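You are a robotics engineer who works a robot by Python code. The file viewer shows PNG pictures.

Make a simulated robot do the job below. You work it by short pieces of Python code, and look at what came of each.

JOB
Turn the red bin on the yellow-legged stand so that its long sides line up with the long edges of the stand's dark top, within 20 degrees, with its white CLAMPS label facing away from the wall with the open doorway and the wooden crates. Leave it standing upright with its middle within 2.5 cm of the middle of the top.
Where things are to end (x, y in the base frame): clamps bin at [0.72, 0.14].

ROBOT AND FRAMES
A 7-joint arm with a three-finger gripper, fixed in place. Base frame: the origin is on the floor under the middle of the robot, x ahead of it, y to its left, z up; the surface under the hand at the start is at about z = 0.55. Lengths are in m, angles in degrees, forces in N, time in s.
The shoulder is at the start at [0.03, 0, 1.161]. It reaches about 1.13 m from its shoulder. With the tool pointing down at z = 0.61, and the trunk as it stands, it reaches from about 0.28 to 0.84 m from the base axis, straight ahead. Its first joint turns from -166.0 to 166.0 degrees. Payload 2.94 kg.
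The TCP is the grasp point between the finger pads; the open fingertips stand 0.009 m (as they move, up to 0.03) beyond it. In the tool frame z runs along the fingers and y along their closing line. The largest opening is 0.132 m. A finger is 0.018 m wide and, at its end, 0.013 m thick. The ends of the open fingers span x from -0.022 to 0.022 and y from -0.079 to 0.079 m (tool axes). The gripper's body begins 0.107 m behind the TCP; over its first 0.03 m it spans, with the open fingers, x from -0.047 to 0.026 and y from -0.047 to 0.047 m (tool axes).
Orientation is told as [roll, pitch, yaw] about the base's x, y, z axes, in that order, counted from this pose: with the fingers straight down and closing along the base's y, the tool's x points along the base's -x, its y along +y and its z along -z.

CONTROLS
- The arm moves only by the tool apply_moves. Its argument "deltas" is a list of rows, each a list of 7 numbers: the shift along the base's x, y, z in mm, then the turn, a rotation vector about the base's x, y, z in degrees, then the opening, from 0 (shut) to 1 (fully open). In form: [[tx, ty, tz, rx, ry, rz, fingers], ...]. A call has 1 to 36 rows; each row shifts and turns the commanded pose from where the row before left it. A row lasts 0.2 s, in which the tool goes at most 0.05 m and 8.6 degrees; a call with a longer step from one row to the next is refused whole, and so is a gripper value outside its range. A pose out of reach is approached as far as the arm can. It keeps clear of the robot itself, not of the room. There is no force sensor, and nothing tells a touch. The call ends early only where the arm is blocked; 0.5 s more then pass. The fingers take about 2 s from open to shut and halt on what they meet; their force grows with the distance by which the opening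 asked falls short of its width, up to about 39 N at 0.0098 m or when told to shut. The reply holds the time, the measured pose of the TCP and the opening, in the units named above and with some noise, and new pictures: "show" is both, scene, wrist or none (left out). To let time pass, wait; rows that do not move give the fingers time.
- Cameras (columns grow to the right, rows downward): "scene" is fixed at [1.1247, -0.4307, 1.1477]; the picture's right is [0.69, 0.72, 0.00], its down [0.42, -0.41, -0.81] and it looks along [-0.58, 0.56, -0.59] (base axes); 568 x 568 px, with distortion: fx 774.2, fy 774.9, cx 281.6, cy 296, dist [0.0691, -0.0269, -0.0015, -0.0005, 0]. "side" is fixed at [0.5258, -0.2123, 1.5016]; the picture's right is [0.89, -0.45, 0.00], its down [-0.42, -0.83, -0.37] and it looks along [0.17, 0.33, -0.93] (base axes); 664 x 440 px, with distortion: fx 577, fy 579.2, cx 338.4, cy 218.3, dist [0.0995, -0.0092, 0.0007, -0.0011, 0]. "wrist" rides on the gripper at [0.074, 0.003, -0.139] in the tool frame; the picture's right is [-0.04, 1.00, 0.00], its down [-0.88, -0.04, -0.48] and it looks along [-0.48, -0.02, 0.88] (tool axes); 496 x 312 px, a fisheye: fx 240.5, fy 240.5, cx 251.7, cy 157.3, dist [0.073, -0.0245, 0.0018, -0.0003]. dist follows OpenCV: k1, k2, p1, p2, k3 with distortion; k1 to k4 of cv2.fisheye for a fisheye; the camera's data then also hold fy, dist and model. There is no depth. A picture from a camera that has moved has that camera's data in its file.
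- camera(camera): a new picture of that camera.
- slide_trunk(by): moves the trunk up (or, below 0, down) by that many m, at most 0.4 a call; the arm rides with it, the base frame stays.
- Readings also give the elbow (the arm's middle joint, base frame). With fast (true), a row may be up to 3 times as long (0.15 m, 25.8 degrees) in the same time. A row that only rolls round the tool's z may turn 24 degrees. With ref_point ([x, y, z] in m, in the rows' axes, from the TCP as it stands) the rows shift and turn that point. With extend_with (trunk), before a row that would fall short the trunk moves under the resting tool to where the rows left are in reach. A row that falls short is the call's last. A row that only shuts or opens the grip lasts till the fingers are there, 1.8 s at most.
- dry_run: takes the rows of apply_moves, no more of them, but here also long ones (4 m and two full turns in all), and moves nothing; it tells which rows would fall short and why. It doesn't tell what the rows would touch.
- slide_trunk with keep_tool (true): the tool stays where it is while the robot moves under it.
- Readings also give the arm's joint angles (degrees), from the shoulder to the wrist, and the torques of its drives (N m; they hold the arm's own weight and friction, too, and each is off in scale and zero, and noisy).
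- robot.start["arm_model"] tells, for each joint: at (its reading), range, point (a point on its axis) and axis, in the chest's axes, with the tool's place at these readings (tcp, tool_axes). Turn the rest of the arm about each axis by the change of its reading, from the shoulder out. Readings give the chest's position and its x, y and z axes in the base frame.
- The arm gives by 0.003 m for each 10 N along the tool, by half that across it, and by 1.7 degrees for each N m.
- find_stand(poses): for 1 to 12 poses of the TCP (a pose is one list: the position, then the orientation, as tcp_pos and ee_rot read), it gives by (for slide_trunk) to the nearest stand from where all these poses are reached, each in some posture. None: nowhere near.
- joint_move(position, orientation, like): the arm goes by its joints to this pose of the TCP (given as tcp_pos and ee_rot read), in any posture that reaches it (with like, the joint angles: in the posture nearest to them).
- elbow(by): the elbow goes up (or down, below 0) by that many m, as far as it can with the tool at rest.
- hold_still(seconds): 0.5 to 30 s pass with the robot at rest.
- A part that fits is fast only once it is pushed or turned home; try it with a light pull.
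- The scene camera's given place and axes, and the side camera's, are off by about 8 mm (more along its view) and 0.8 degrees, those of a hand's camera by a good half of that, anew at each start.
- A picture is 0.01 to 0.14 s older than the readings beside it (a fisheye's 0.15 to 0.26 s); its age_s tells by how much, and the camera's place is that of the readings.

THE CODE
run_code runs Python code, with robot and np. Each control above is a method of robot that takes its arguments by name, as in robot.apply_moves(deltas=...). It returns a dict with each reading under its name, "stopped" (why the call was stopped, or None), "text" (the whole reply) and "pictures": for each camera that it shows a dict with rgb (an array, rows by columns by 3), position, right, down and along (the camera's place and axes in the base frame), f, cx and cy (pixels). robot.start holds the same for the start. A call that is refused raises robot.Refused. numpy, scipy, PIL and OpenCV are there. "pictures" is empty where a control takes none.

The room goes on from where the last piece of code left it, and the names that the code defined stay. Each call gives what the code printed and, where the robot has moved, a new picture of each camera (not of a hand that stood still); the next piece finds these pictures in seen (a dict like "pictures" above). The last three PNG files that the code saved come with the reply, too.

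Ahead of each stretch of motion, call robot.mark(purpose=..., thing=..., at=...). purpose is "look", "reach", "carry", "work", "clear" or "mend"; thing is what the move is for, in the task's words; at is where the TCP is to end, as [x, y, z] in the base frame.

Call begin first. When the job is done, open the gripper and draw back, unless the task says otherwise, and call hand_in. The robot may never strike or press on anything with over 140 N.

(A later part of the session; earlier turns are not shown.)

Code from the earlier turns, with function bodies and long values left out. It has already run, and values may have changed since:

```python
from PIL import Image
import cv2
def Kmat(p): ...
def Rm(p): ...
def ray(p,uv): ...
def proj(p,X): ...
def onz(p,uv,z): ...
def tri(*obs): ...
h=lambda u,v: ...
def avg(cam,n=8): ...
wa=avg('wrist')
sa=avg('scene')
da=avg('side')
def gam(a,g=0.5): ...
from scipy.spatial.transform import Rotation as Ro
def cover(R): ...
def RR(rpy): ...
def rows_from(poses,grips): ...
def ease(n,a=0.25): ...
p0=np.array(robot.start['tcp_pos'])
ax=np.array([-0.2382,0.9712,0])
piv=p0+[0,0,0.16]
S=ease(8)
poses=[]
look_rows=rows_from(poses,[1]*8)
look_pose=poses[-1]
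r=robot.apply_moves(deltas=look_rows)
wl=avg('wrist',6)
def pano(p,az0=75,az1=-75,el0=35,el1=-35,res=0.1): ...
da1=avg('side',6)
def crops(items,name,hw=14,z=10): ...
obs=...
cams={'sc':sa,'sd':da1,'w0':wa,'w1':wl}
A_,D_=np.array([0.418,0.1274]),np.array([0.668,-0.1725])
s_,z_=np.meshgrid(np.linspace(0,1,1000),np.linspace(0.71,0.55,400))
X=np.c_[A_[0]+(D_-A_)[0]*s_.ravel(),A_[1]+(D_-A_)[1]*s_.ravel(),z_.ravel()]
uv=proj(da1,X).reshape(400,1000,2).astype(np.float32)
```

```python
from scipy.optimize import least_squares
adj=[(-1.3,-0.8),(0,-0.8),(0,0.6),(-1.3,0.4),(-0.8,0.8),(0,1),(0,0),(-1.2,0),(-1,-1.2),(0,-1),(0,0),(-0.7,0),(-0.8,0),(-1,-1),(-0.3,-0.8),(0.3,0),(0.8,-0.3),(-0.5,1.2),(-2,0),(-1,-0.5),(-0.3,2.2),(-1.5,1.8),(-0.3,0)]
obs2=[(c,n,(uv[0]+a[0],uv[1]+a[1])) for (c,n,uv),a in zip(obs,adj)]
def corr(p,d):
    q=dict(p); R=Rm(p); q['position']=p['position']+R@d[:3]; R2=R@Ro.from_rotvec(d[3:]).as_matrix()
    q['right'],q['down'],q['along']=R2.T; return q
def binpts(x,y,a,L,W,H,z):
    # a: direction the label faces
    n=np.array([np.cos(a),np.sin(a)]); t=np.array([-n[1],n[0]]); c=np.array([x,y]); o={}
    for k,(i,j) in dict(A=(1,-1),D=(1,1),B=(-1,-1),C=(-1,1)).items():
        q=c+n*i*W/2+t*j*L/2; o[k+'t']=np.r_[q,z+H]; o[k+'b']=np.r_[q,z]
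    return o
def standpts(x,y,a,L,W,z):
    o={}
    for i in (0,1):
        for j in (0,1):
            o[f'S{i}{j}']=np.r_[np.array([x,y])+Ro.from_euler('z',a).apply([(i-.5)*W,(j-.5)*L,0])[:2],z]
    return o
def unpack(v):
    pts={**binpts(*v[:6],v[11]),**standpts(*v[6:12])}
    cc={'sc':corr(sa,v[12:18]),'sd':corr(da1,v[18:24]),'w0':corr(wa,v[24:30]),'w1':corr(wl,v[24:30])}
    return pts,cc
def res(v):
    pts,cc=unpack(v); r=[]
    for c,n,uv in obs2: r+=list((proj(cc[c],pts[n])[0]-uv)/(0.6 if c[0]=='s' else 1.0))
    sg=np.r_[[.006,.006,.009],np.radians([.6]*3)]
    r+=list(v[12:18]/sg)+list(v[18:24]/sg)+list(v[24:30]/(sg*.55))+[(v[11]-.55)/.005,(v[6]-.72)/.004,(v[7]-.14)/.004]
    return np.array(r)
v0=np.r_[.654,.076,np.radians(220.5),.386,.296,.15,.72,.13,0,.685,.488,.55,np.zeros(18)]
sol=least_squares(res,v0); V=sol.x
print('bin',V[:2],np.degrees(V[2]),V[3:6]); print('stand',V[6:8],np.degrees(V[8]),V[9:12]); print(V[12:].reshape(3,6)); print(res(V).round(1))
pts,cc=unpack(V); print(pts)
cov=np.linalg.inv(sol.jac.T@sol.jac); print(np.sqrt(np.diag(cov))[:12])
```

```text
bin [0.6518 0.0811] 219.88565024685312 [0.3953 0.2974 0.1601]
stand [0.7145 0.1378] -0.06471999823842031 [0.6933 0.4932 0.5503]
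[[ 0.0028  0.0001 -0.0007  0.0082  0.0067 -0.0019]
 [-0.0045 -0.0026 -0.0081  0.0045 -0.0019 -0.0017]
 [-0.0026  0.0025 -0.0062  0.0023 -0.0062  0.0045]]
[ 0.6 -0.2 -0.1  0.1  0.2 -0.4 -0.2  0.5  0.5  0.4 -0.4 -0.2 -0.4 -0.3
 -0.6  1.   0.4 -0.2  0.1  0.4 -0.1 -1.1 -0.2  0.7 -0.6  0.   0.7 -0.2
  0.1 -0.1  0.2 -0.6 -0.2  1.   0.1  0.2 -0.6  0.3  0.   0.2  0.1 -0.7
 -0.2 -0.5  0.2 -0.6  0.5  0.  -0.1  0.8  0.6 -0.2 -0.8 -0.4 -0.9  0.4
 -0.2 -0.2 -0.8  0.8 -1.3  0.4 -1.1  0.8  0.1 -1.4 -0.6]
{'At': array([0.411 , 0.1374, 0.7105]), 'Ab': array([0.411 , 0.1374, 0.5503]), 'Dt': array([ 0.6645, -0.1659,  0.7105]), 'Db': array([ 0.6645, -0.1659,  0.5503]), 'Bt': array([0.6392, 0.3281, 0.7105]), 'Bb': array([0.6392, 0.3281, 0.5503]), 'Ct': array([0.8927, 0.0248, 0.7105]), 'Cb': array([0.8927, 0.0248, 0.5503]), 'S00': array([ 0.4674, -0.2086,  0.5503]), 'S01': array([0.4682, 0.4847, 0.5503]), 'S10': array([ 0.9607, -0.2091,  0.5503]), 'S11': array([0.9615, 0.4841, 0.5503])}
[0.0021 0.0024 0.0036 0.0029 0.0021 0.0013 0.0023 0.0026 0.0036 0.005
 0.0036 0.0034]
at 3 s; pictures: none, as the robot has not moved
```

```python
a=V[2]; n=np.array([np.cos(a),np.sin(a)])
G=np.r_[V[:2]+n*(V[4]/2-0.002),0.665]; yawG=np.degrees(a)-270
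print(G,yawG)
pl,Rl=look_pose
N=18; Sxy=np.r_[ease(12,0.35),np.ones(N-12)]; So=np.r_[ease(11,0.3),np.ones(N-11)]
Sz=np.r_[0,0,ease(N-2,0.3)]
poses=[]
for i in range(N+1):
    p=np.r_[pl[:2]+(G[:2]-pl[:2])*Sxy[i],pl[2]+(G[2]-pl[2])*Sz[i]]
    az=np.radians(13.78)+np.arctan2(p[1],p[0]-0.031)-np.arctan2(pl[1],pl[0]-0.031)
    R=Ro.from_rotvec(np.array([-np.sin(az),np.cos(az),0])*np.radians(-42*(1-So[i])))*Ro.from_euler('z',-12+(yawG+12)*So[i],degrees=True)
    poses.append((p,R))
grips=list(np.interp(np.arange(1,N+1),[1,9],[0.95,0.38]))
reach_rows=rows_from(poses,grips)
for (p,R),g in zip(poses[1:],grips): print(p,R.as_euler('xyz',degrees=True).round(1),round(g,2))
print(np.abs(np.linalg.norm(np.array(reach_rows)[:,:3],axis=1)).max(),np.linalg.norm(np.array(reach_rows)[:,3:6],axis=1).max())
T=np.array([0.717-(V[4]/2-0.002),0.139,0.665])
extra=[[0,0,25,0,0,0,0.38],[*[float(x) for x in (T-G)[:2]*1000],0,0,0,float(-90-yawG),0.38],[0,0,-25,0,0,0,0.38],[0,0,160,0,0,0,0.38]]
print(robot.dry_run(deltas=reach_rows+extra)['text'])
```

```text
[ 0.5393 -0.013   0.665 ] -50.11434975314688
[0.7457 0.1741 0.9023] [ 21.2 -36.1 -19.7] 0.95
[0.7361 0.1654 0.9023] [ 20.7 -33.5 -21.3] 0.88
[0.7201 0.1509 0.9001] [ 19.6 -29.1 -23.9] 0.81
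[0.6978 0.1307 0.8935] [ 17.6 -23.6 -27.4] 0.74
[0.6709 0.1063 0.8824] [ 15.1 -18.5 -31.1] 0.66
[0.6441 0.082  0.867 ] [ 12.2 -13.7 -35. ] 0.59
[0.6172 0.0577 0.8472] [  9.   -9.2 -39.2] 0.52
[0.5904 0.0333 0.826 ] [  5.4  -5.1 -43.6] 0.45
[0.568  0.0131 0.8048] [  2.5  -2.2 -47.2] 0.38
[ 0.552  -0.0014  0.7836] [  0.6  -0.5 -49.4] 0.38
[ 0.5425 -0.0101  0.7625] [  0.    0.  -50.1] 0.38
[ 0.5393 -0.013   0.7413] [  0.    0.  -50.1] 0.38
[ 0.5393 -0.013   0.7201] [  0.    0.  -50.1] 0.38
[ 0.5393 -0.013   0.7003] [  0.    0.  -50.1] 0.38
[ 0.5393 -0.013   0.6848] [  0.    0.  -50.1] 0.38
[ 0.5393 -0.013   0.6738] [  0.    0.  -50.1] 0.38
[ 0.5393 -0.013   0.6672] [  0.    0.  -50.1] 0.38
[ 0.5393 -0.013   0.665 ] [  0.    0.  -50.1] 0.38
41.958407332527926 7.326602802789293
every row is in reach
at 3 s; pictures: scene, wrist, side
```

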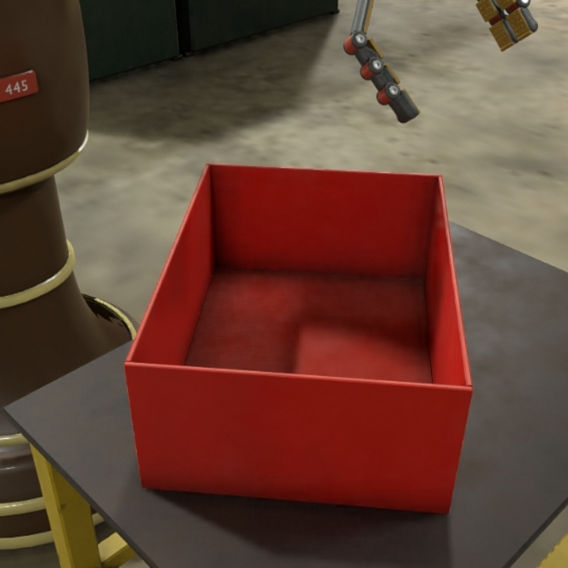

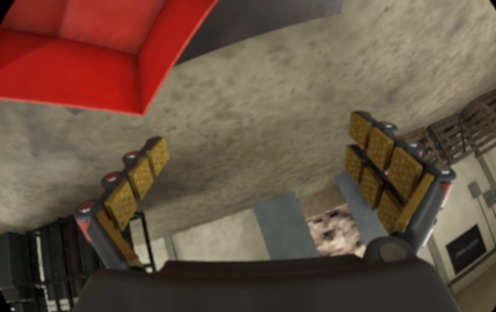

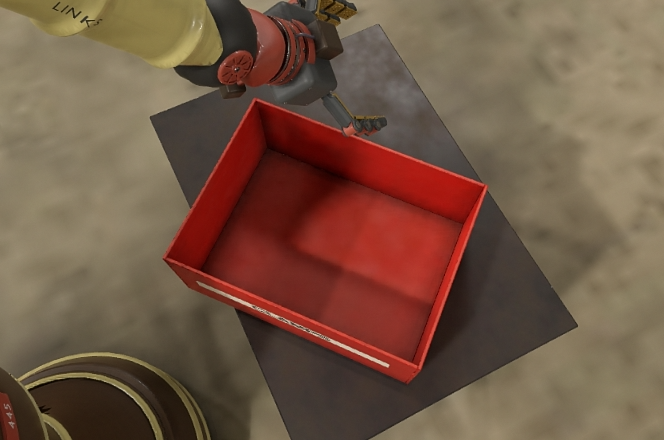

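```python
N=19; Sxy=np.r_[ease(12,0.35),np.ones(N-12)]; So=np.r_[ease(11,0.3),np.ones(N-11)]
Sz=np.r_[0,0,0,ease(N-3,0.3)]
poses=[]
for i in range(N+1):
    p=np.r_[pl[:2]+(G[:2]-pl[:2])*Sxy[i],pl[2]+(G[2]-pl[2])*Sz[i]]
    az=np.radians(13.78)+np.arctan2(p[1],p[0]-0.031)-np.arctan2(pl[1],pl[0]-0.031)
    R=Ro.from_rotvec(np.array([-np.sin(az),np.cos(az),0])*np.radians(-42*(1-So[i])))*Ro.from_euler('z',-12+(yawG+12)*So[i],degrees=True)
    poses.append((p,R))
grips=list(np.interp(np.arange(1,N+1),[1,9],[0.95,0.4]))
reach_rows=rows_from(poses,grips)
robot.mark(purpose="reach",thing="red CLAMPS bin",at=[float(x) for x in G])
r=robot.apply_moves(deltas=reach_rows); print(r['text'])
r_pre=r
```

```text
clock: 6.8
tcp_pos: [0.5383, -0.0136, 0.6678]
ee_rot: [0.1, -0.1, -49.9]
gripper_width: 0.0527
joint angles: [1.6, 36.0, 46.6, 82.9, -0.1, 14.1, 48.4]
joint torques: [-0.67, -31.98, -22.09, -6.14, -0.4, -0.06, 0.03]
elbow: [0.3906, -0.01, 1.3302]
joints allow a turn about the tool's z of: [120.0, -220.0]
trunk travel left (down, up): [-0.225, 0.315]
chest position: [0.0057, 0.0006, 1.1596]
chest axes: [[1.0, 0.0, -0.0053], [0.0, 1.0, -0.0008], [0.0053, 0.0008, 1.0]]
at 7 s; pictures: scene, wrist, side
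```

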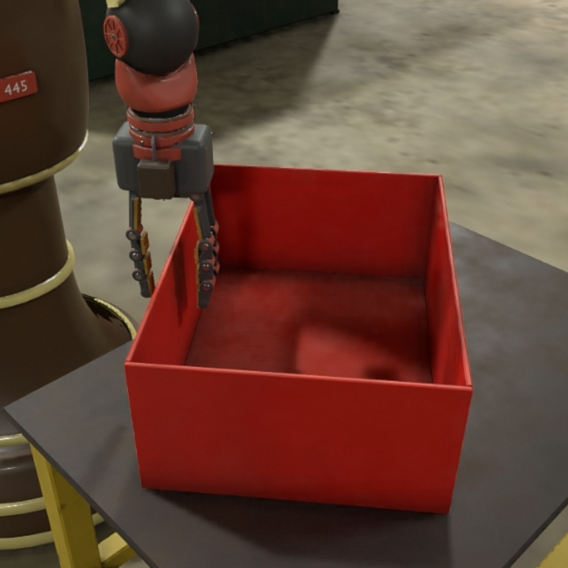

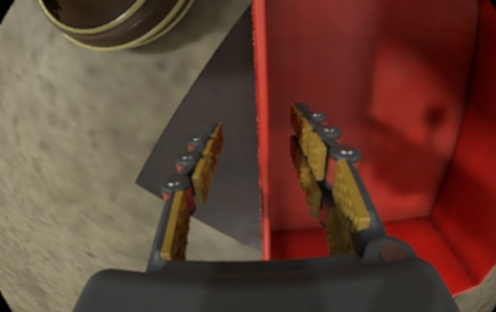

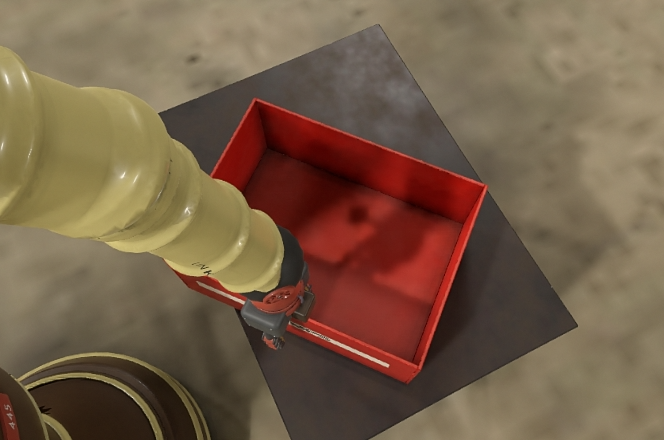

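```python
r=robot.apply_moves(deltas=[[0,0,0,0,0,0,0]]); print(r['text']); r_grip=r
```

```text
clock: 8.4
tcp_pos: [0.5389, -0.0145, 0.6682]
ee_rot: [-0.1, -0.1, -49.9]
gripper_width: 0.0052
joint angles: [1.6, 36.1, 46.6, 82.8, -0.5, 14.2, 48.8]
joint torques: [-0.22, -31.24, -19.84, -5.24, -0.15, 0.29, -0.11]
elbow: [0.3889, -0.0095, 1.3273]
joints allow a turn about the tool's z of: [120.0, -220.0]
trunk travel left (down, up): [-0.225, 0.315]
chest position: [0.0061, 0.0007, 1.1596]
chest axes: [[1.0, 0.0, -0.0056], [0.0, 1.0, -0.0009], [0.0056, 0.0009, 1.0]]
at 8 s; pictures: scene, wrist, side
```

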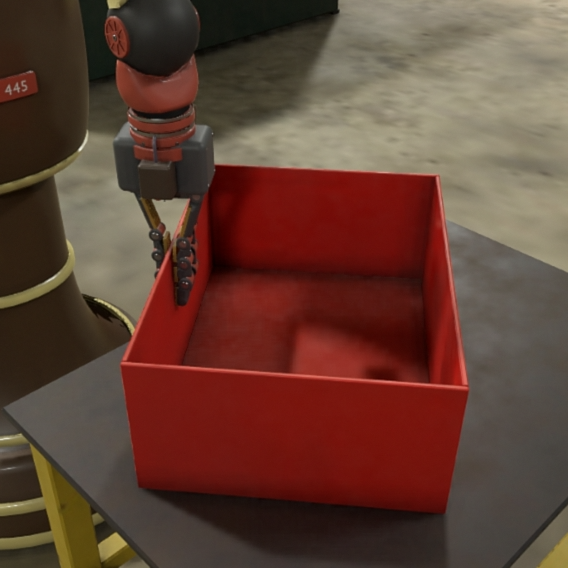

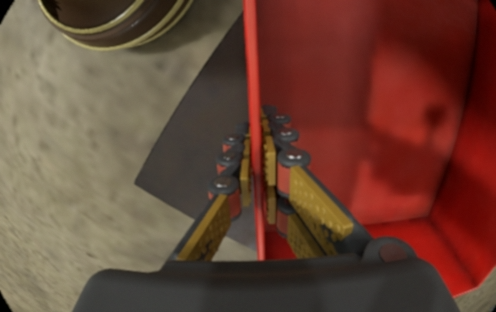

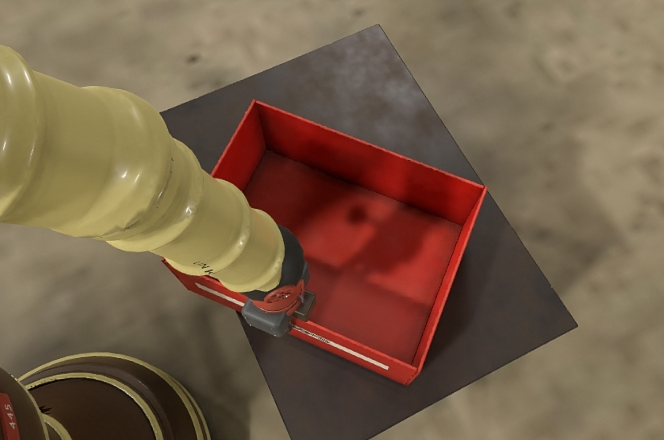

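```python
robot.mark(purpose="carry",thing="red CLAMPS bin",at=[float(T[0]),float(T[1]),0.668])
r=robot.apply_moves(deltas=[[0,0,dz,0,0,0,0] for dz in (4,8,8,5)]); print(r['text']); r_lift=r
```

```text
clock: 9.7
tcp_pos: [0.5375, -0.0135, 0.6944]
ee_rot: [-0.2, 0.0, -49.9]
gripper_width: 0.0072
joint angles: [1.6, 32.9, 46.1, 85.0, -0.7, 15.8, 49.1]
joint torques: [0.1, -30.95, -21.65, -7.0, -0.35, -0.11, -0.02]
elbow: [0.3791, -0.0104, 1.3495]
joints allow a turn about the tool's z of: [120.0, -220.0]
trunk travel left (down, up): [-0.225, 0.315]
chest position: [0.0053, 0.0006, 1.1597]
chest axes: [[1.0, 0.0, -0.0049], [0.0, 1.0, -0.0008], [0.0049, 0.0008, 1.0]]
at 10 s; pictures: scene, wrist, side
```

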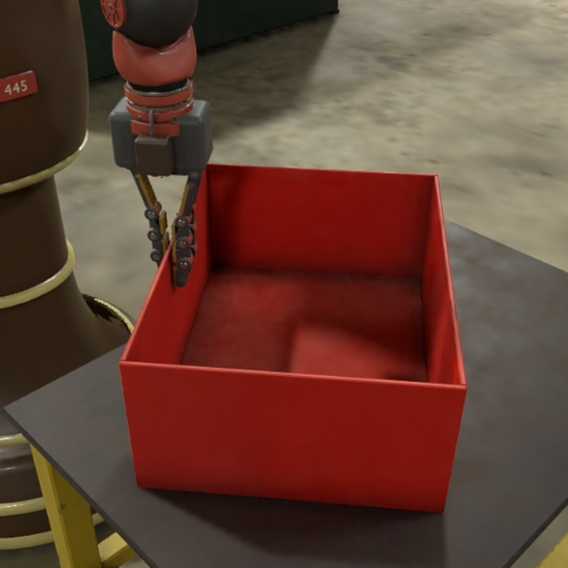

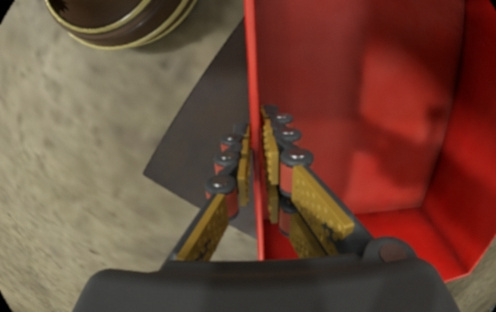

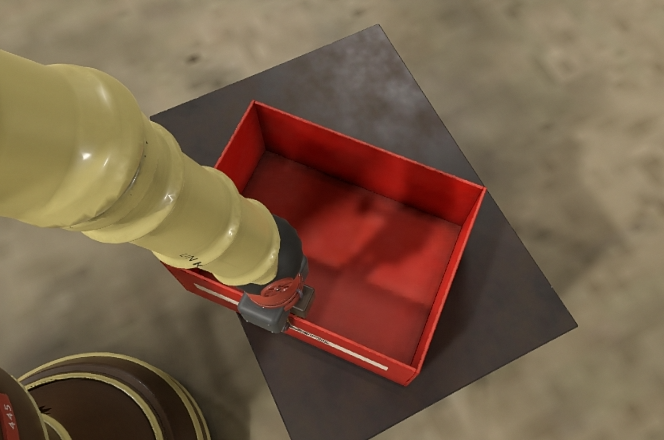

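```python
prev=None
s2=avg('scene',6); w2=avg('wrist',6); d2=avg('side',6)
Image.fromarray(gam(s2['rgb'][150:330,110:250],0.7)).resize((980,1260),Image.BICUBIC).save('g_scene.png')
Image.fromarray(gam(w2['rgb'][80:270,170:370],0.8)).resize((1200,1140),Image.BICUBIC).save('g_wrist.png')
rr=robot.camera(camera='side'); print(rr.keys()); print(rr['text'])
for q in (r_pre,r_grip,r_lift): print(q['joint angles'],q['joint torques'],q['gripper_width'])
```

```text
dict_keys(['stopped', 'text', 'taken', 'pictures'])
taken
[1.6, 36.0, 46.6, 82.9, -0.1, 14.1, 48.4] [-0.67, -31.98, -22.09, -6.14, -0.4, -0.06, 0.03] 0.0527
[1.6, 36.1, 46.6, 82.8, -0.5, 14.2, 48.8] [-0.22, -31.24, -19.84, -5.24, -0.15, 0.29, -0.11] 0.0052
[1.6, 32.9, 46.1, 85.0, -0.7, 15.8, 49.1] [0.1, -30.95, -21.65, -7.0, -0.35, -0.11, -0.02] 0.0072
at 10 s; pictures: g_scene.png, g_wrist.png
```

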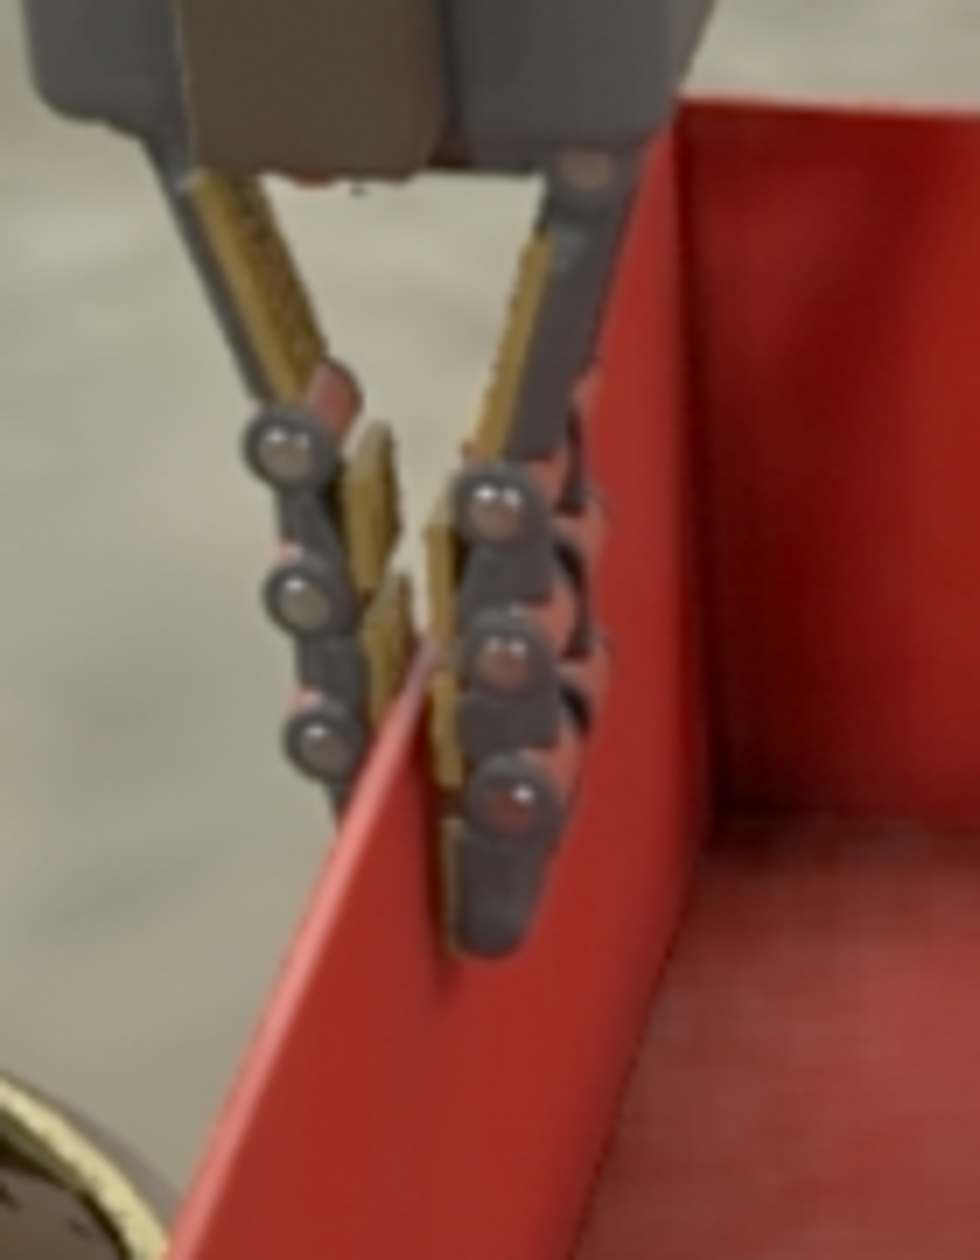

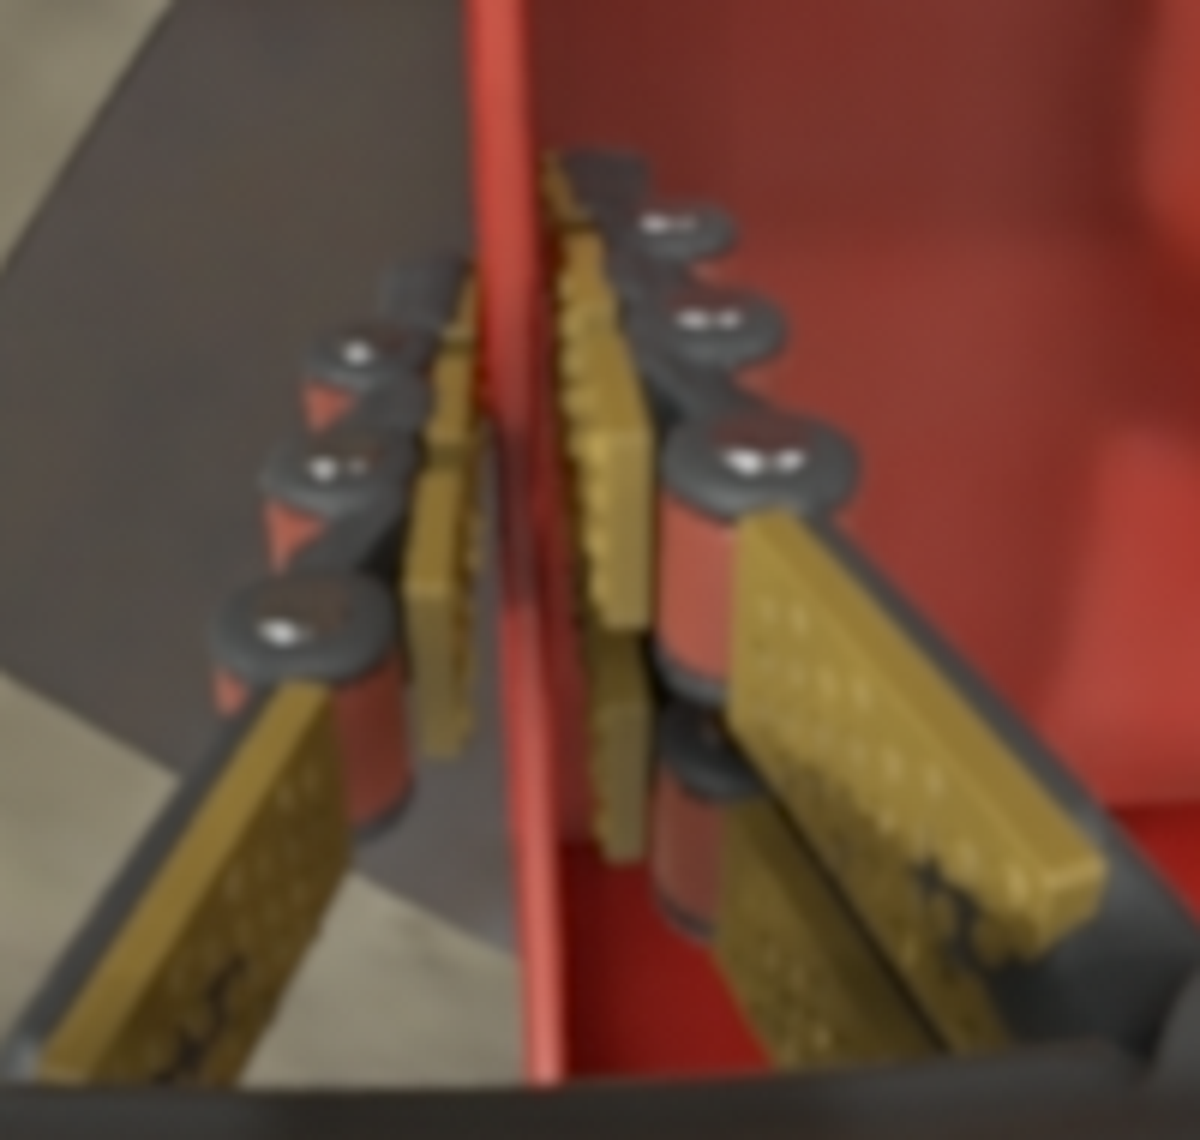

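```python
r=robot.hold_still(seconds=0.5); print(r['text'])
w3=avg('wrist',4)
Image.fromarray(gam(w3['rgb'][80:270,170:370],0.8)).resize((1200,1140),Image.BICUBIC).save('g_wrist.png')
```

```text
clock: 10.7
tcp_pos: [0.5374, -0.0138, 0.694]
ee_rot: [-0.3, -0.1, -50.1]
gripper_width: 0.0051
joint angles: [1.6, 33.0, 46.1, 85.0, -0.7, 15.8, 49.0]
joint torques: [-0.42, -30.8, -22.94, -6.57, -0.41, -0.19, 0.18]
elbow: [0.3791, -0.0104, 1.3495]
trunk travel left (down, up): [-0.225, 0.315]
chest position: [0.0055, 0.0006, 1.1596]
chest axes: [[1.0, 0.0, -0.0051], [0.0, 1.0, -0.0008], [0.0051, 0.0008, 1.0]]
at 11 s; pictures: scene, wrist, side, g_wrist.png
```

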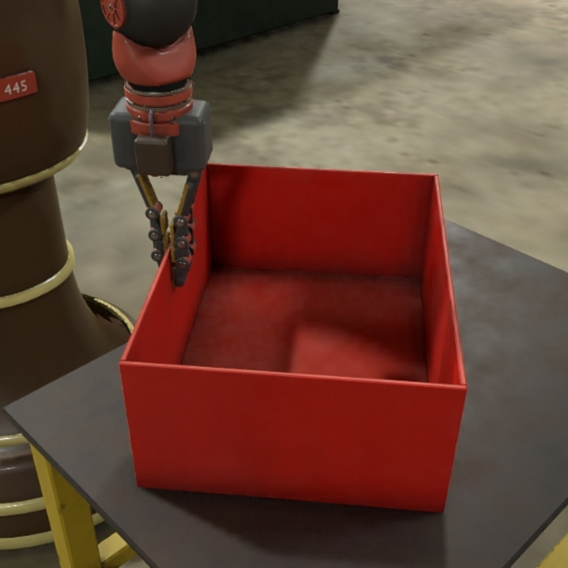

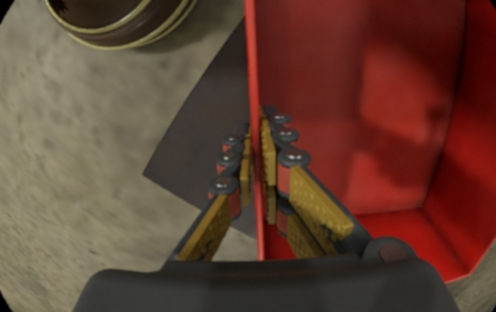

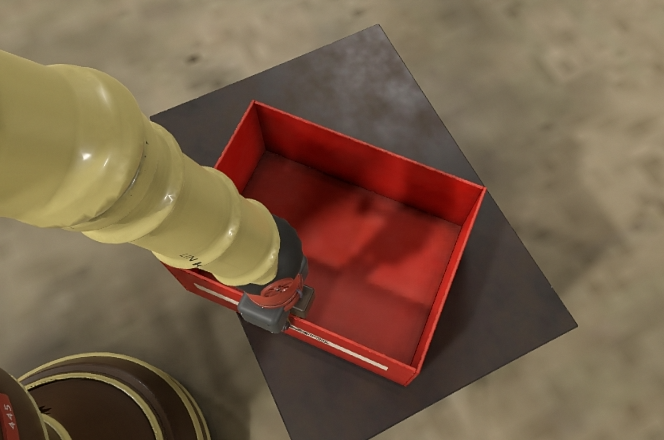

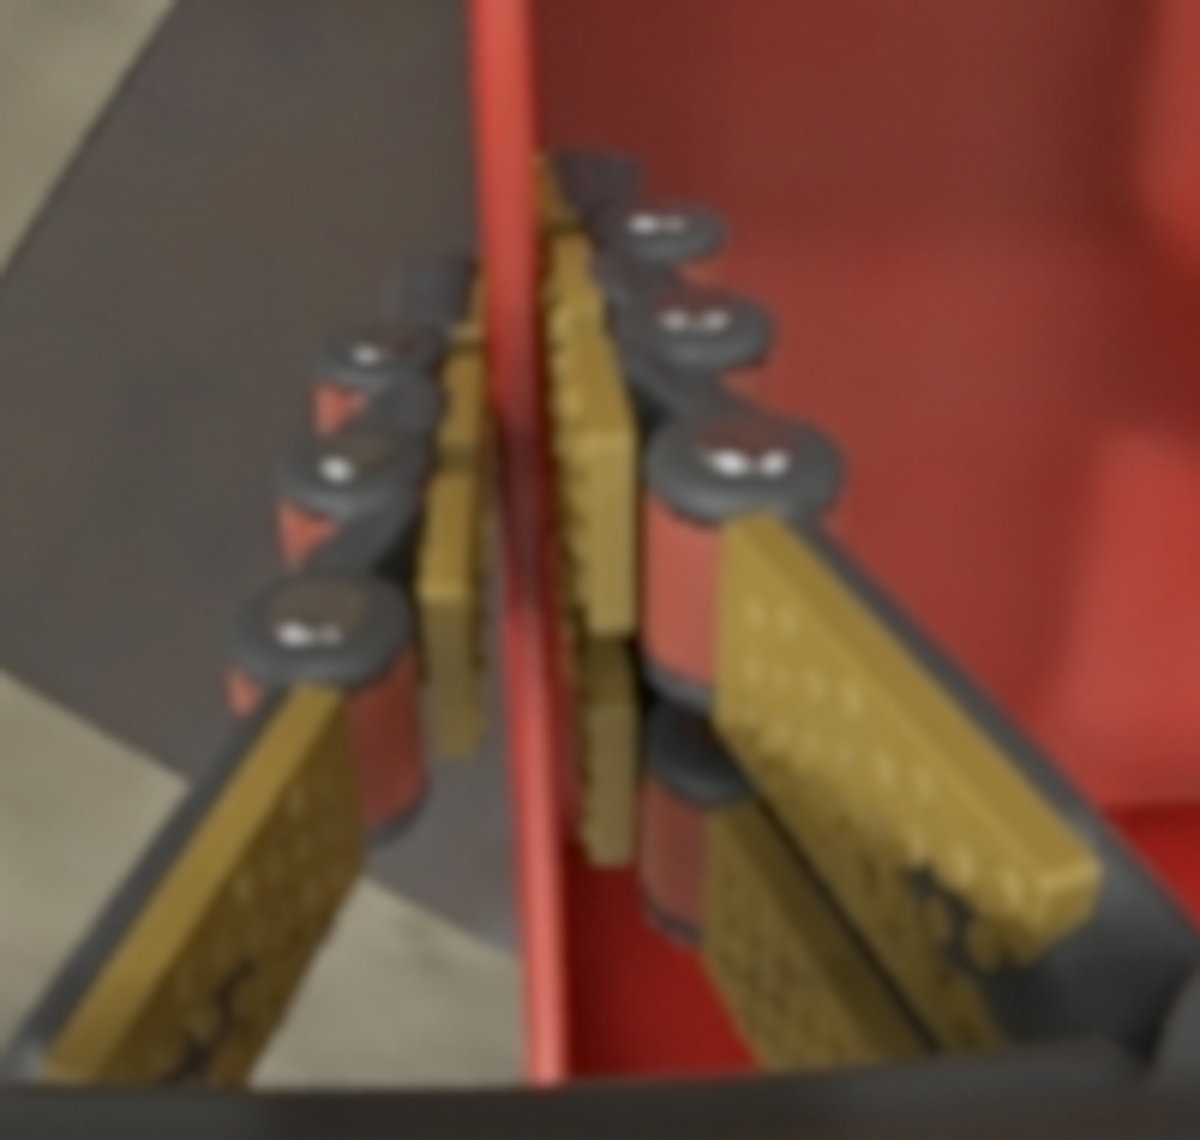

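```python
from scipy.ndimage import map_coordinates
from scipy.spatial import ConvexHull
dcal={'scene':V[12:18],'side':V[18:24]}
KEYS=['At','Bt','Ct','Dt','Ab','Bb','Cb','Db']
def bin3(q):
    o=binpts(0,0,np.pi,V[3],V[4],V[5],0); X=np.array([o[k] for k in KEYS])
    q=np.r_[q,np.zeros(6-len(q))]
    return (Ro.from_euler('z',q[2])*Ro.from_euler('xy',q[4:6])).apply(X)+[q[0],q[1],V[11]+q[3]]
def fitbin(pics,q0,wins=(25,12,6,4),save=None,six=False):
    q=np.array(list(q0)+([0,0,0] if six and len(q0)==3 else []),float)
    C={k:corr(pics[k],dcal[k]) for k in dcal}
    red={}
    for k in C:
        a=cv2.GaussianBlur(pics[k]['rgb'].astype(np.float32),(0,0),0.6); red[k]=(a[...,0]-a[...,1])/(a[...,0]+a[...,1]+20)
    for win in wins:
        M=[]; X=bin3(q)
        for k,p in C.items():
            uv=proj(p,X); hv=ConvexHull(uv).vertices; cen=uv.mean(0); H,W=red[k].shape
            for i,j in zip(hv,np.roll(hv,-1)):
                nn=max(3,int(np.linalg.norm(uv[i]-uv[j])/6))
                for t in np.linspace(.06,.94,nn):
                    u=proj(p,X[i]*(1-t)+X[j]*t)[0]; d=uv[j]-uv[i]; nrm=np.array([d[1],-d[0]])/np.linalg.norm(d)
                    if nrm@(u-cen)<0: nrm=-nrm
                    s=np.arange(-win,win+.01,.25); pp=u+s[:,None]*nrm
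                    if pp.min()<1 or pp[:,0].max()>W-2 or pp[:,1].max()>H-2: continue
                    f=map_coordinates(red[k],pp[:,::-1].T,order=1); th=0.22
                    if f[:4].min()<0.3 or f[-4:].max()>0.13: continue
                    ix=np.where((f[:-1]>th)&(f[1:]<=th))[0]
                    if len(ix)!=1: continue
                    ix=ix[0]; M.append((k,i,j,t,pp[ix]+nrm*.25*(f[ix]-th)/(f[ix]-f[ix+1]),nrm))
        def rs(q):
            X=bin3(q); out=[]
            for k in C:
                m=[x for x in M if x[0]==k]
                if not m: continue
                U=proj(C[k],np.array([X[x[1]]*(1-x[3])+X[x[2]]*x[3] for x in m]))
                out+=list(((U-np.array([x[4] for x in m]))*np.array([x[5] for x in m])).sum(1))
            return np.array(out)
        q=least_squares(rs,q,loss='cauchy',f_scale=max(0.7,win/6)).x
    e=rs(q)
    print('bin centre',q[:2],'yaw',np.degrees(q[2]).round(1),('dz %.4f tilt %s'%(q[3],np.degrees(q[4:]).round(1)) if len(q)>3 else ''),'n',len(e),'median err px',np.median(np.abs(e)).round(2))
    if save:
        ims=[]
        for k,p in C.items():
            im=np.ascontiguousarray(np.clip(pics[k]['rgb'],0,255).astype(np.uint8)); X=bin3(q)
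            for i,j in [(0,1),(1,2),(2,3),(3,0),(0,4),(1,5),(2,6),(3,7),(4,5),(5,6),(6,7),(7,4)]:
                U=proj(p,np.linspace(X[i],X[j],10)); cv2.polylines(im,[np.round(U*16).astype(np.int32)],False,(0,255,255),1,cv2.LINE_AA,4)
            ims.append(np.pad(im,((0,568-im.shape[0]),(0,0),(0,0))))
        Image.fromarray(np.hstack(ims)).save(save)
    return q
q_start=fitbin({'scene':sa,'side':da},[V[0],V[1],V[2]-np.pi])
q1=fitbin(seen,q_start,save='fit.png'); fitbin(seen,q1,six=True)
```

```text
bin centre [0.6532 0.0794] yaw 39.9  n 269 median err px 0.48
bin centre [0.6491 0.0766] yaw 40.0  n 223 median err px 0.51
bin centre [0.6493 0.0761] yaw 40.1 dz 0.0009 tilt [0.1 0. ] n 221 median err px 0.34
at 11 s; pictures: fit.png
```

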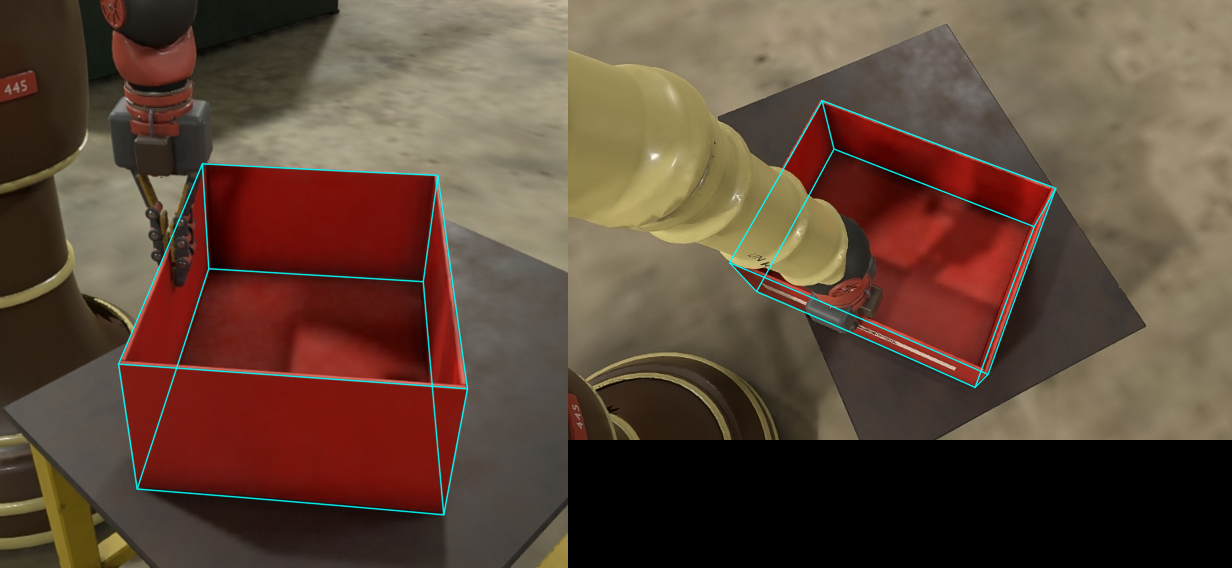

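```python
goal=np.array([0.718,0.138,0.0])
def slide_rows(q,tcp,qg,n,g=0):
    off=Ro.from_euler('z',-q[2]).apply(np.r_[np.array(tcp[:2])-q[:2],0])
    ps=[]
    for s in ease(n,0.25):
        qq=q+(qg-q)*s; R=Ro.from_euler('z',qq[2]); ps.append((np.r_[qq[:2],tcp[2]]+R.apply(off),R))
    return rows_from(ps,[g]*n),ps[-1][0],off
rows_all,endp,off=slide_rows(q1,r['tcp_pos'],goal,20)
qm=q1+(goal-q1)*0.4
rows,pm,off=slide_rows(q1,r['tcp_pos'],qm,10); print(off,pm,endp,qm)
robot.mark(purpose="work",thing="red CLAMPS bin",at=[float(x) for x in endp])
r=robot.apply_moves(deltas=rows); print(r['text'])
pics={k:robot.camera(camera=k)['pictures'][k] for k in ('scene','side')}
q2=fitbin(pics,qm,wins=(40,25,12,6,4),save='fit.png'); fitbin(pics,q2,six=True)
```

```text
[-0.1437  0.0026  0.    ] [0.5443 0.0451 0.694 ] [0.5743 0.1406 0.694 ] [0.6767 0.1012 0.419 ]
clock: 13.0
tcp_pos: [0.5442, 0.0436, 0.6934]
ee_rot: [0.1, -0.1, -64.5]
gripper_width: 0.0052
joint angles: [-4.9, 33.7, 45.5, 83.9, -0.5, 16.5, 69.9]
joint torques: [0.94, -31.99, -22.85, -7.0, 1.02, -0.42, 0.33]
elbow: [0.381, 0.0294, 1.3498]
joints allow a turn about the tool's z of: [100.0, -240.0]
trunk travel left (down, up): [-0.225, 0.315]
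chest position: [0.0055, 0.0023, 1.1606]
chest axes: [[1.0, 0.0001, -0.005], [-0.0001, 1.0, -0.0014], [0.005, 0.0014, 1.0]]
bin centre [0.6753 0.1051] yaw 26.3  n 237 median err px 0.47
bin centre [0.6757 0.1048] yaw 26.3 dz 0.0007 tilt [ 0.  -0.2] n 245 median err px 0.32
at 13 s; pictures: scene, wrist, side, fit.png
```

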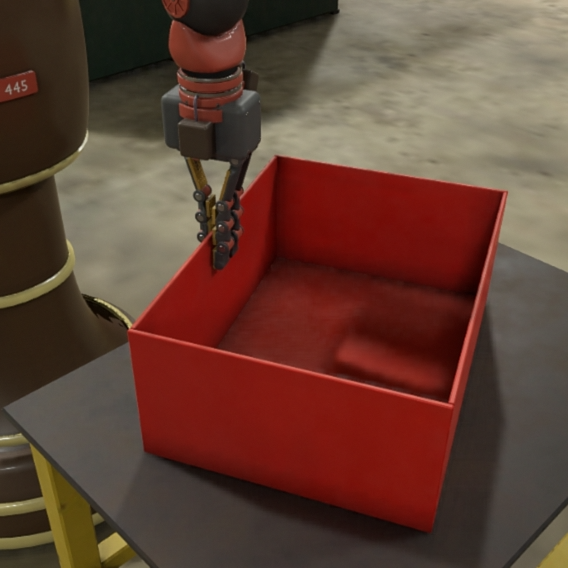

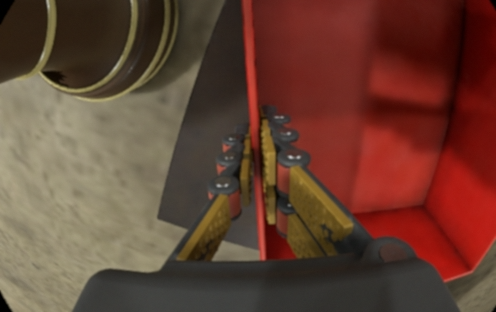

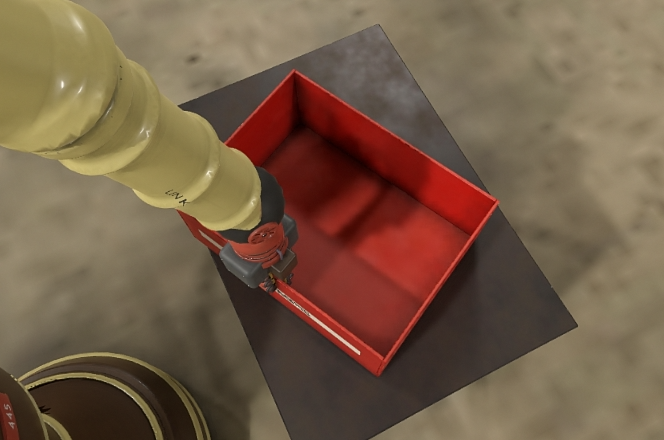

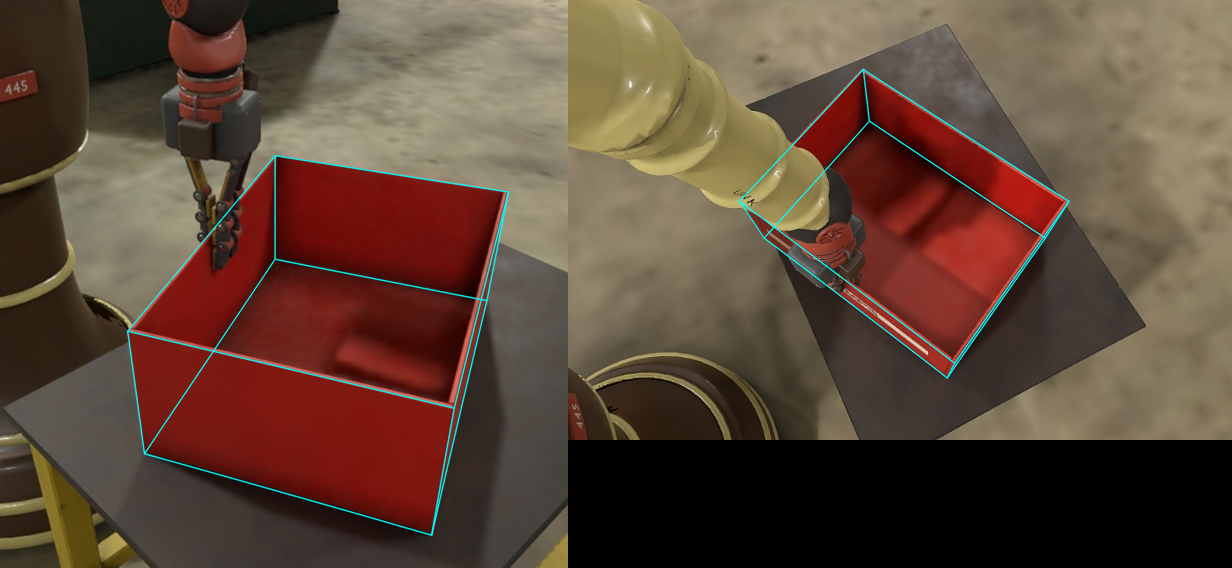

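```python
rows,pm,off=slide_rows(q2,r['tcp_pos'],goal,14); print(off,pm)
robot.mark(purpose="work",thing="red CLAMPS bin",at=[float(x) for x in pm])
r=robot.apply_moves(deltas=rows); print(r['text'])
pics={k:robot.camera(camera=k)['pictures'][k] for k in ('scene','side')}
q3=fitbin(pics,goal,wins=(40,25,12,6,4),save='fit.png'); fitbin(pics,q3,six=True)
```

```text
[-0.1448  0.0029  0.    ] [0.5732 0.1409 0.6934]
clock: 16.1
tcp_pos: [0.573, 0.1425, 0.6923]
ee_rot: [-0.1, -0.1, -91.1]
gripper_width: 0.0052
joint angles: [-14.7, 38.2, 42.1, 78.0, -0.2, 21.5, 106.0]
joint torques: [0.69, -33.39, -24.33, -9.35, 0.77, -0.42, 0.13]
elbow: [0.3846, 0.0933, 1.3328]
joints allow a turn about the tool's z of: [60.0, -280.0]
trunk travel left (down, up): [-0.225, 0.315]
chest position: [0.0066, 0.0032, 1.1606]
chest axes: [[1.0, -0.0001, -0.0054], [0.0, 1.0, -0.0022], [0.0054, 0.0022, 1.0]]
bin centre [0.7171 0.1362] yaw -0.7  n 284 median err px 0.35
bin centre [0.7176 0.1359] yaw -0.7 dz 0.0004 tilt [-0.  -0.2] n 281 median err px 0.34
at 16 s; pictures: scene, wrist, side, fit.png
```

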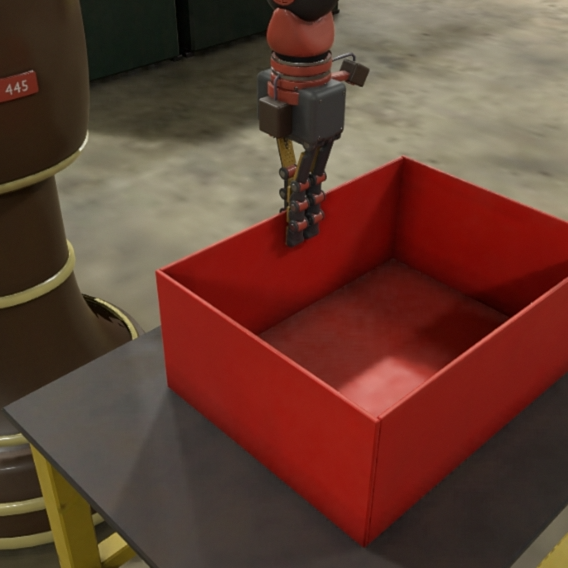

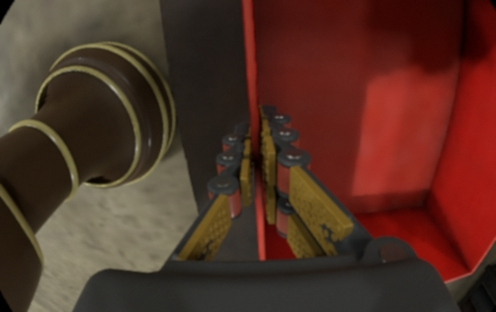

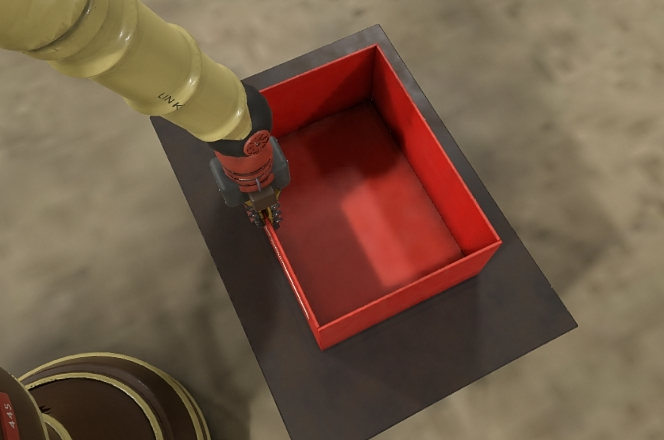

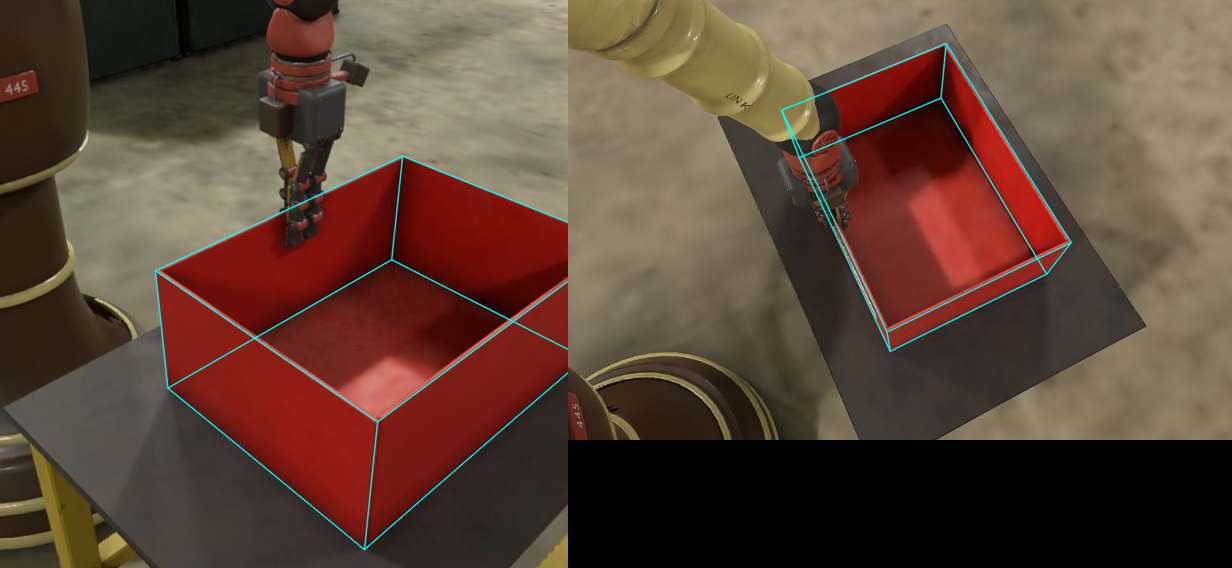

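```python
tp=r['tcp_pos']
robot.mark(purpose="clear",thing="red CLAMPS bin",at=[tp[0],tp[1],tp[2]+0.18])
dz=np.diff(ease(8,0.3))*180
rows=[[0,0,0,0,0,0,0.35]]+[[0,0,float(d),0,0,0,float(g)] for d,g in zip(dz,[0.45,0.55,0.65,0.75,0.85,0.95,1,1])]
r=robot.apply_moves(deltas=rows); print(r['text'])
pics={k:avg(k,4) for k in ('scene','side')}
q4=fitbin(pics,q3,save='fit.png'); fitbin(pics,q4,six=True)
print('off the measured middle of the top',np.linalg.norm(q4[:2]-V[6:8]),'off the given point',np.linalg.norm(q4[:2]-[0.72,0.14]))
```

```text
clock: 19.2
tcp_pos: [0.5721, 0.1416, 0.8736]
ee_rot: [0.0, -0.1, -92.3]
gripper_width: 0.1321
joint angles: [-14.6, 19.5, 37.1, 88.6, 0.0, 34.6, 106.9]
joint torques: [-0.41, -29.99, -26.1, -11.16, -0.25, -0.19, 0.02]
elbow: [0.3038, 0.0721, 1.4621]
joints allow a turn about the tool's z of: [60.0, -280.0]
trunk travel left (down, up): [-0.225, 0.315]
chest position: [0.0057, 0.0016, 1.1598]
chest axes: [[1.0, 0.0, -0.0048], [0.0, 1.0, -0.002], [0.0048, 0.002, 1.0]]
bin centre [0.7172 0.1362] yaw -0.7  n 292 median err px 0.38
bin centre [0.7176 0.136 ] yaw -0.8 dz 0.0003 tilt [ 0.  -0.2] n 291 median err px 0.36
off the measured middle of the top 0.003147003890628382 off the given point 0.004683157985305647
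at 19 s; pictures: scene, wrist, side, fit.png
```

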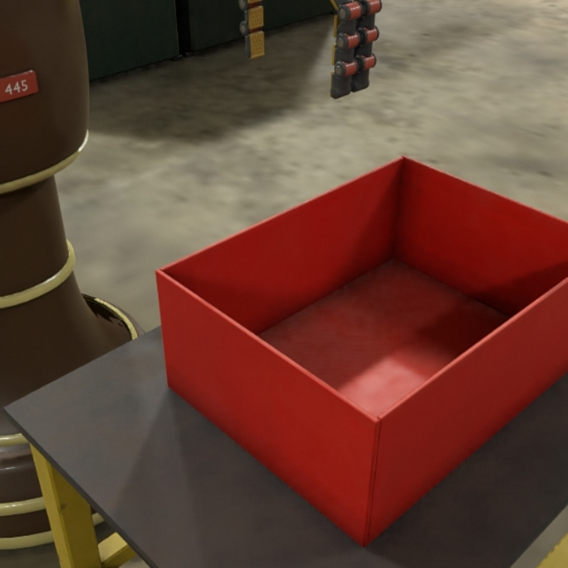

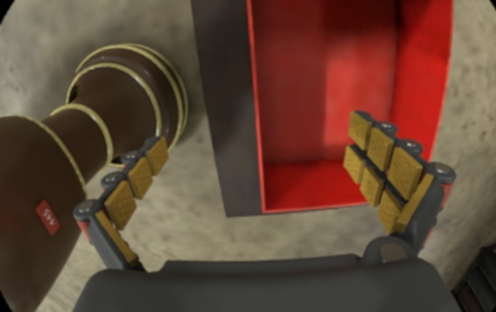

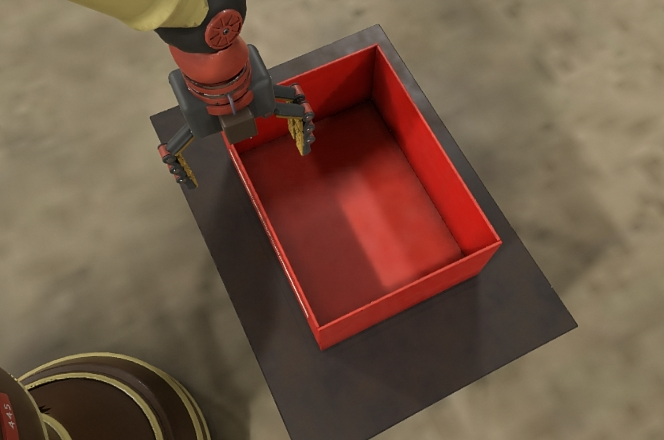

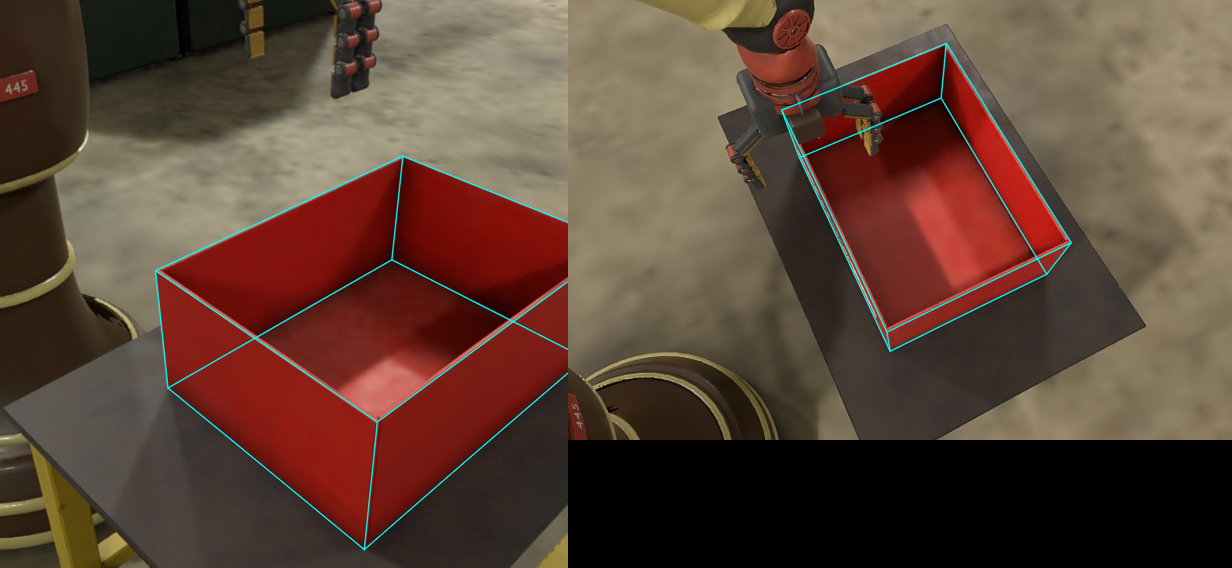

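Request:
hand_in()

```text
Handed in.
```

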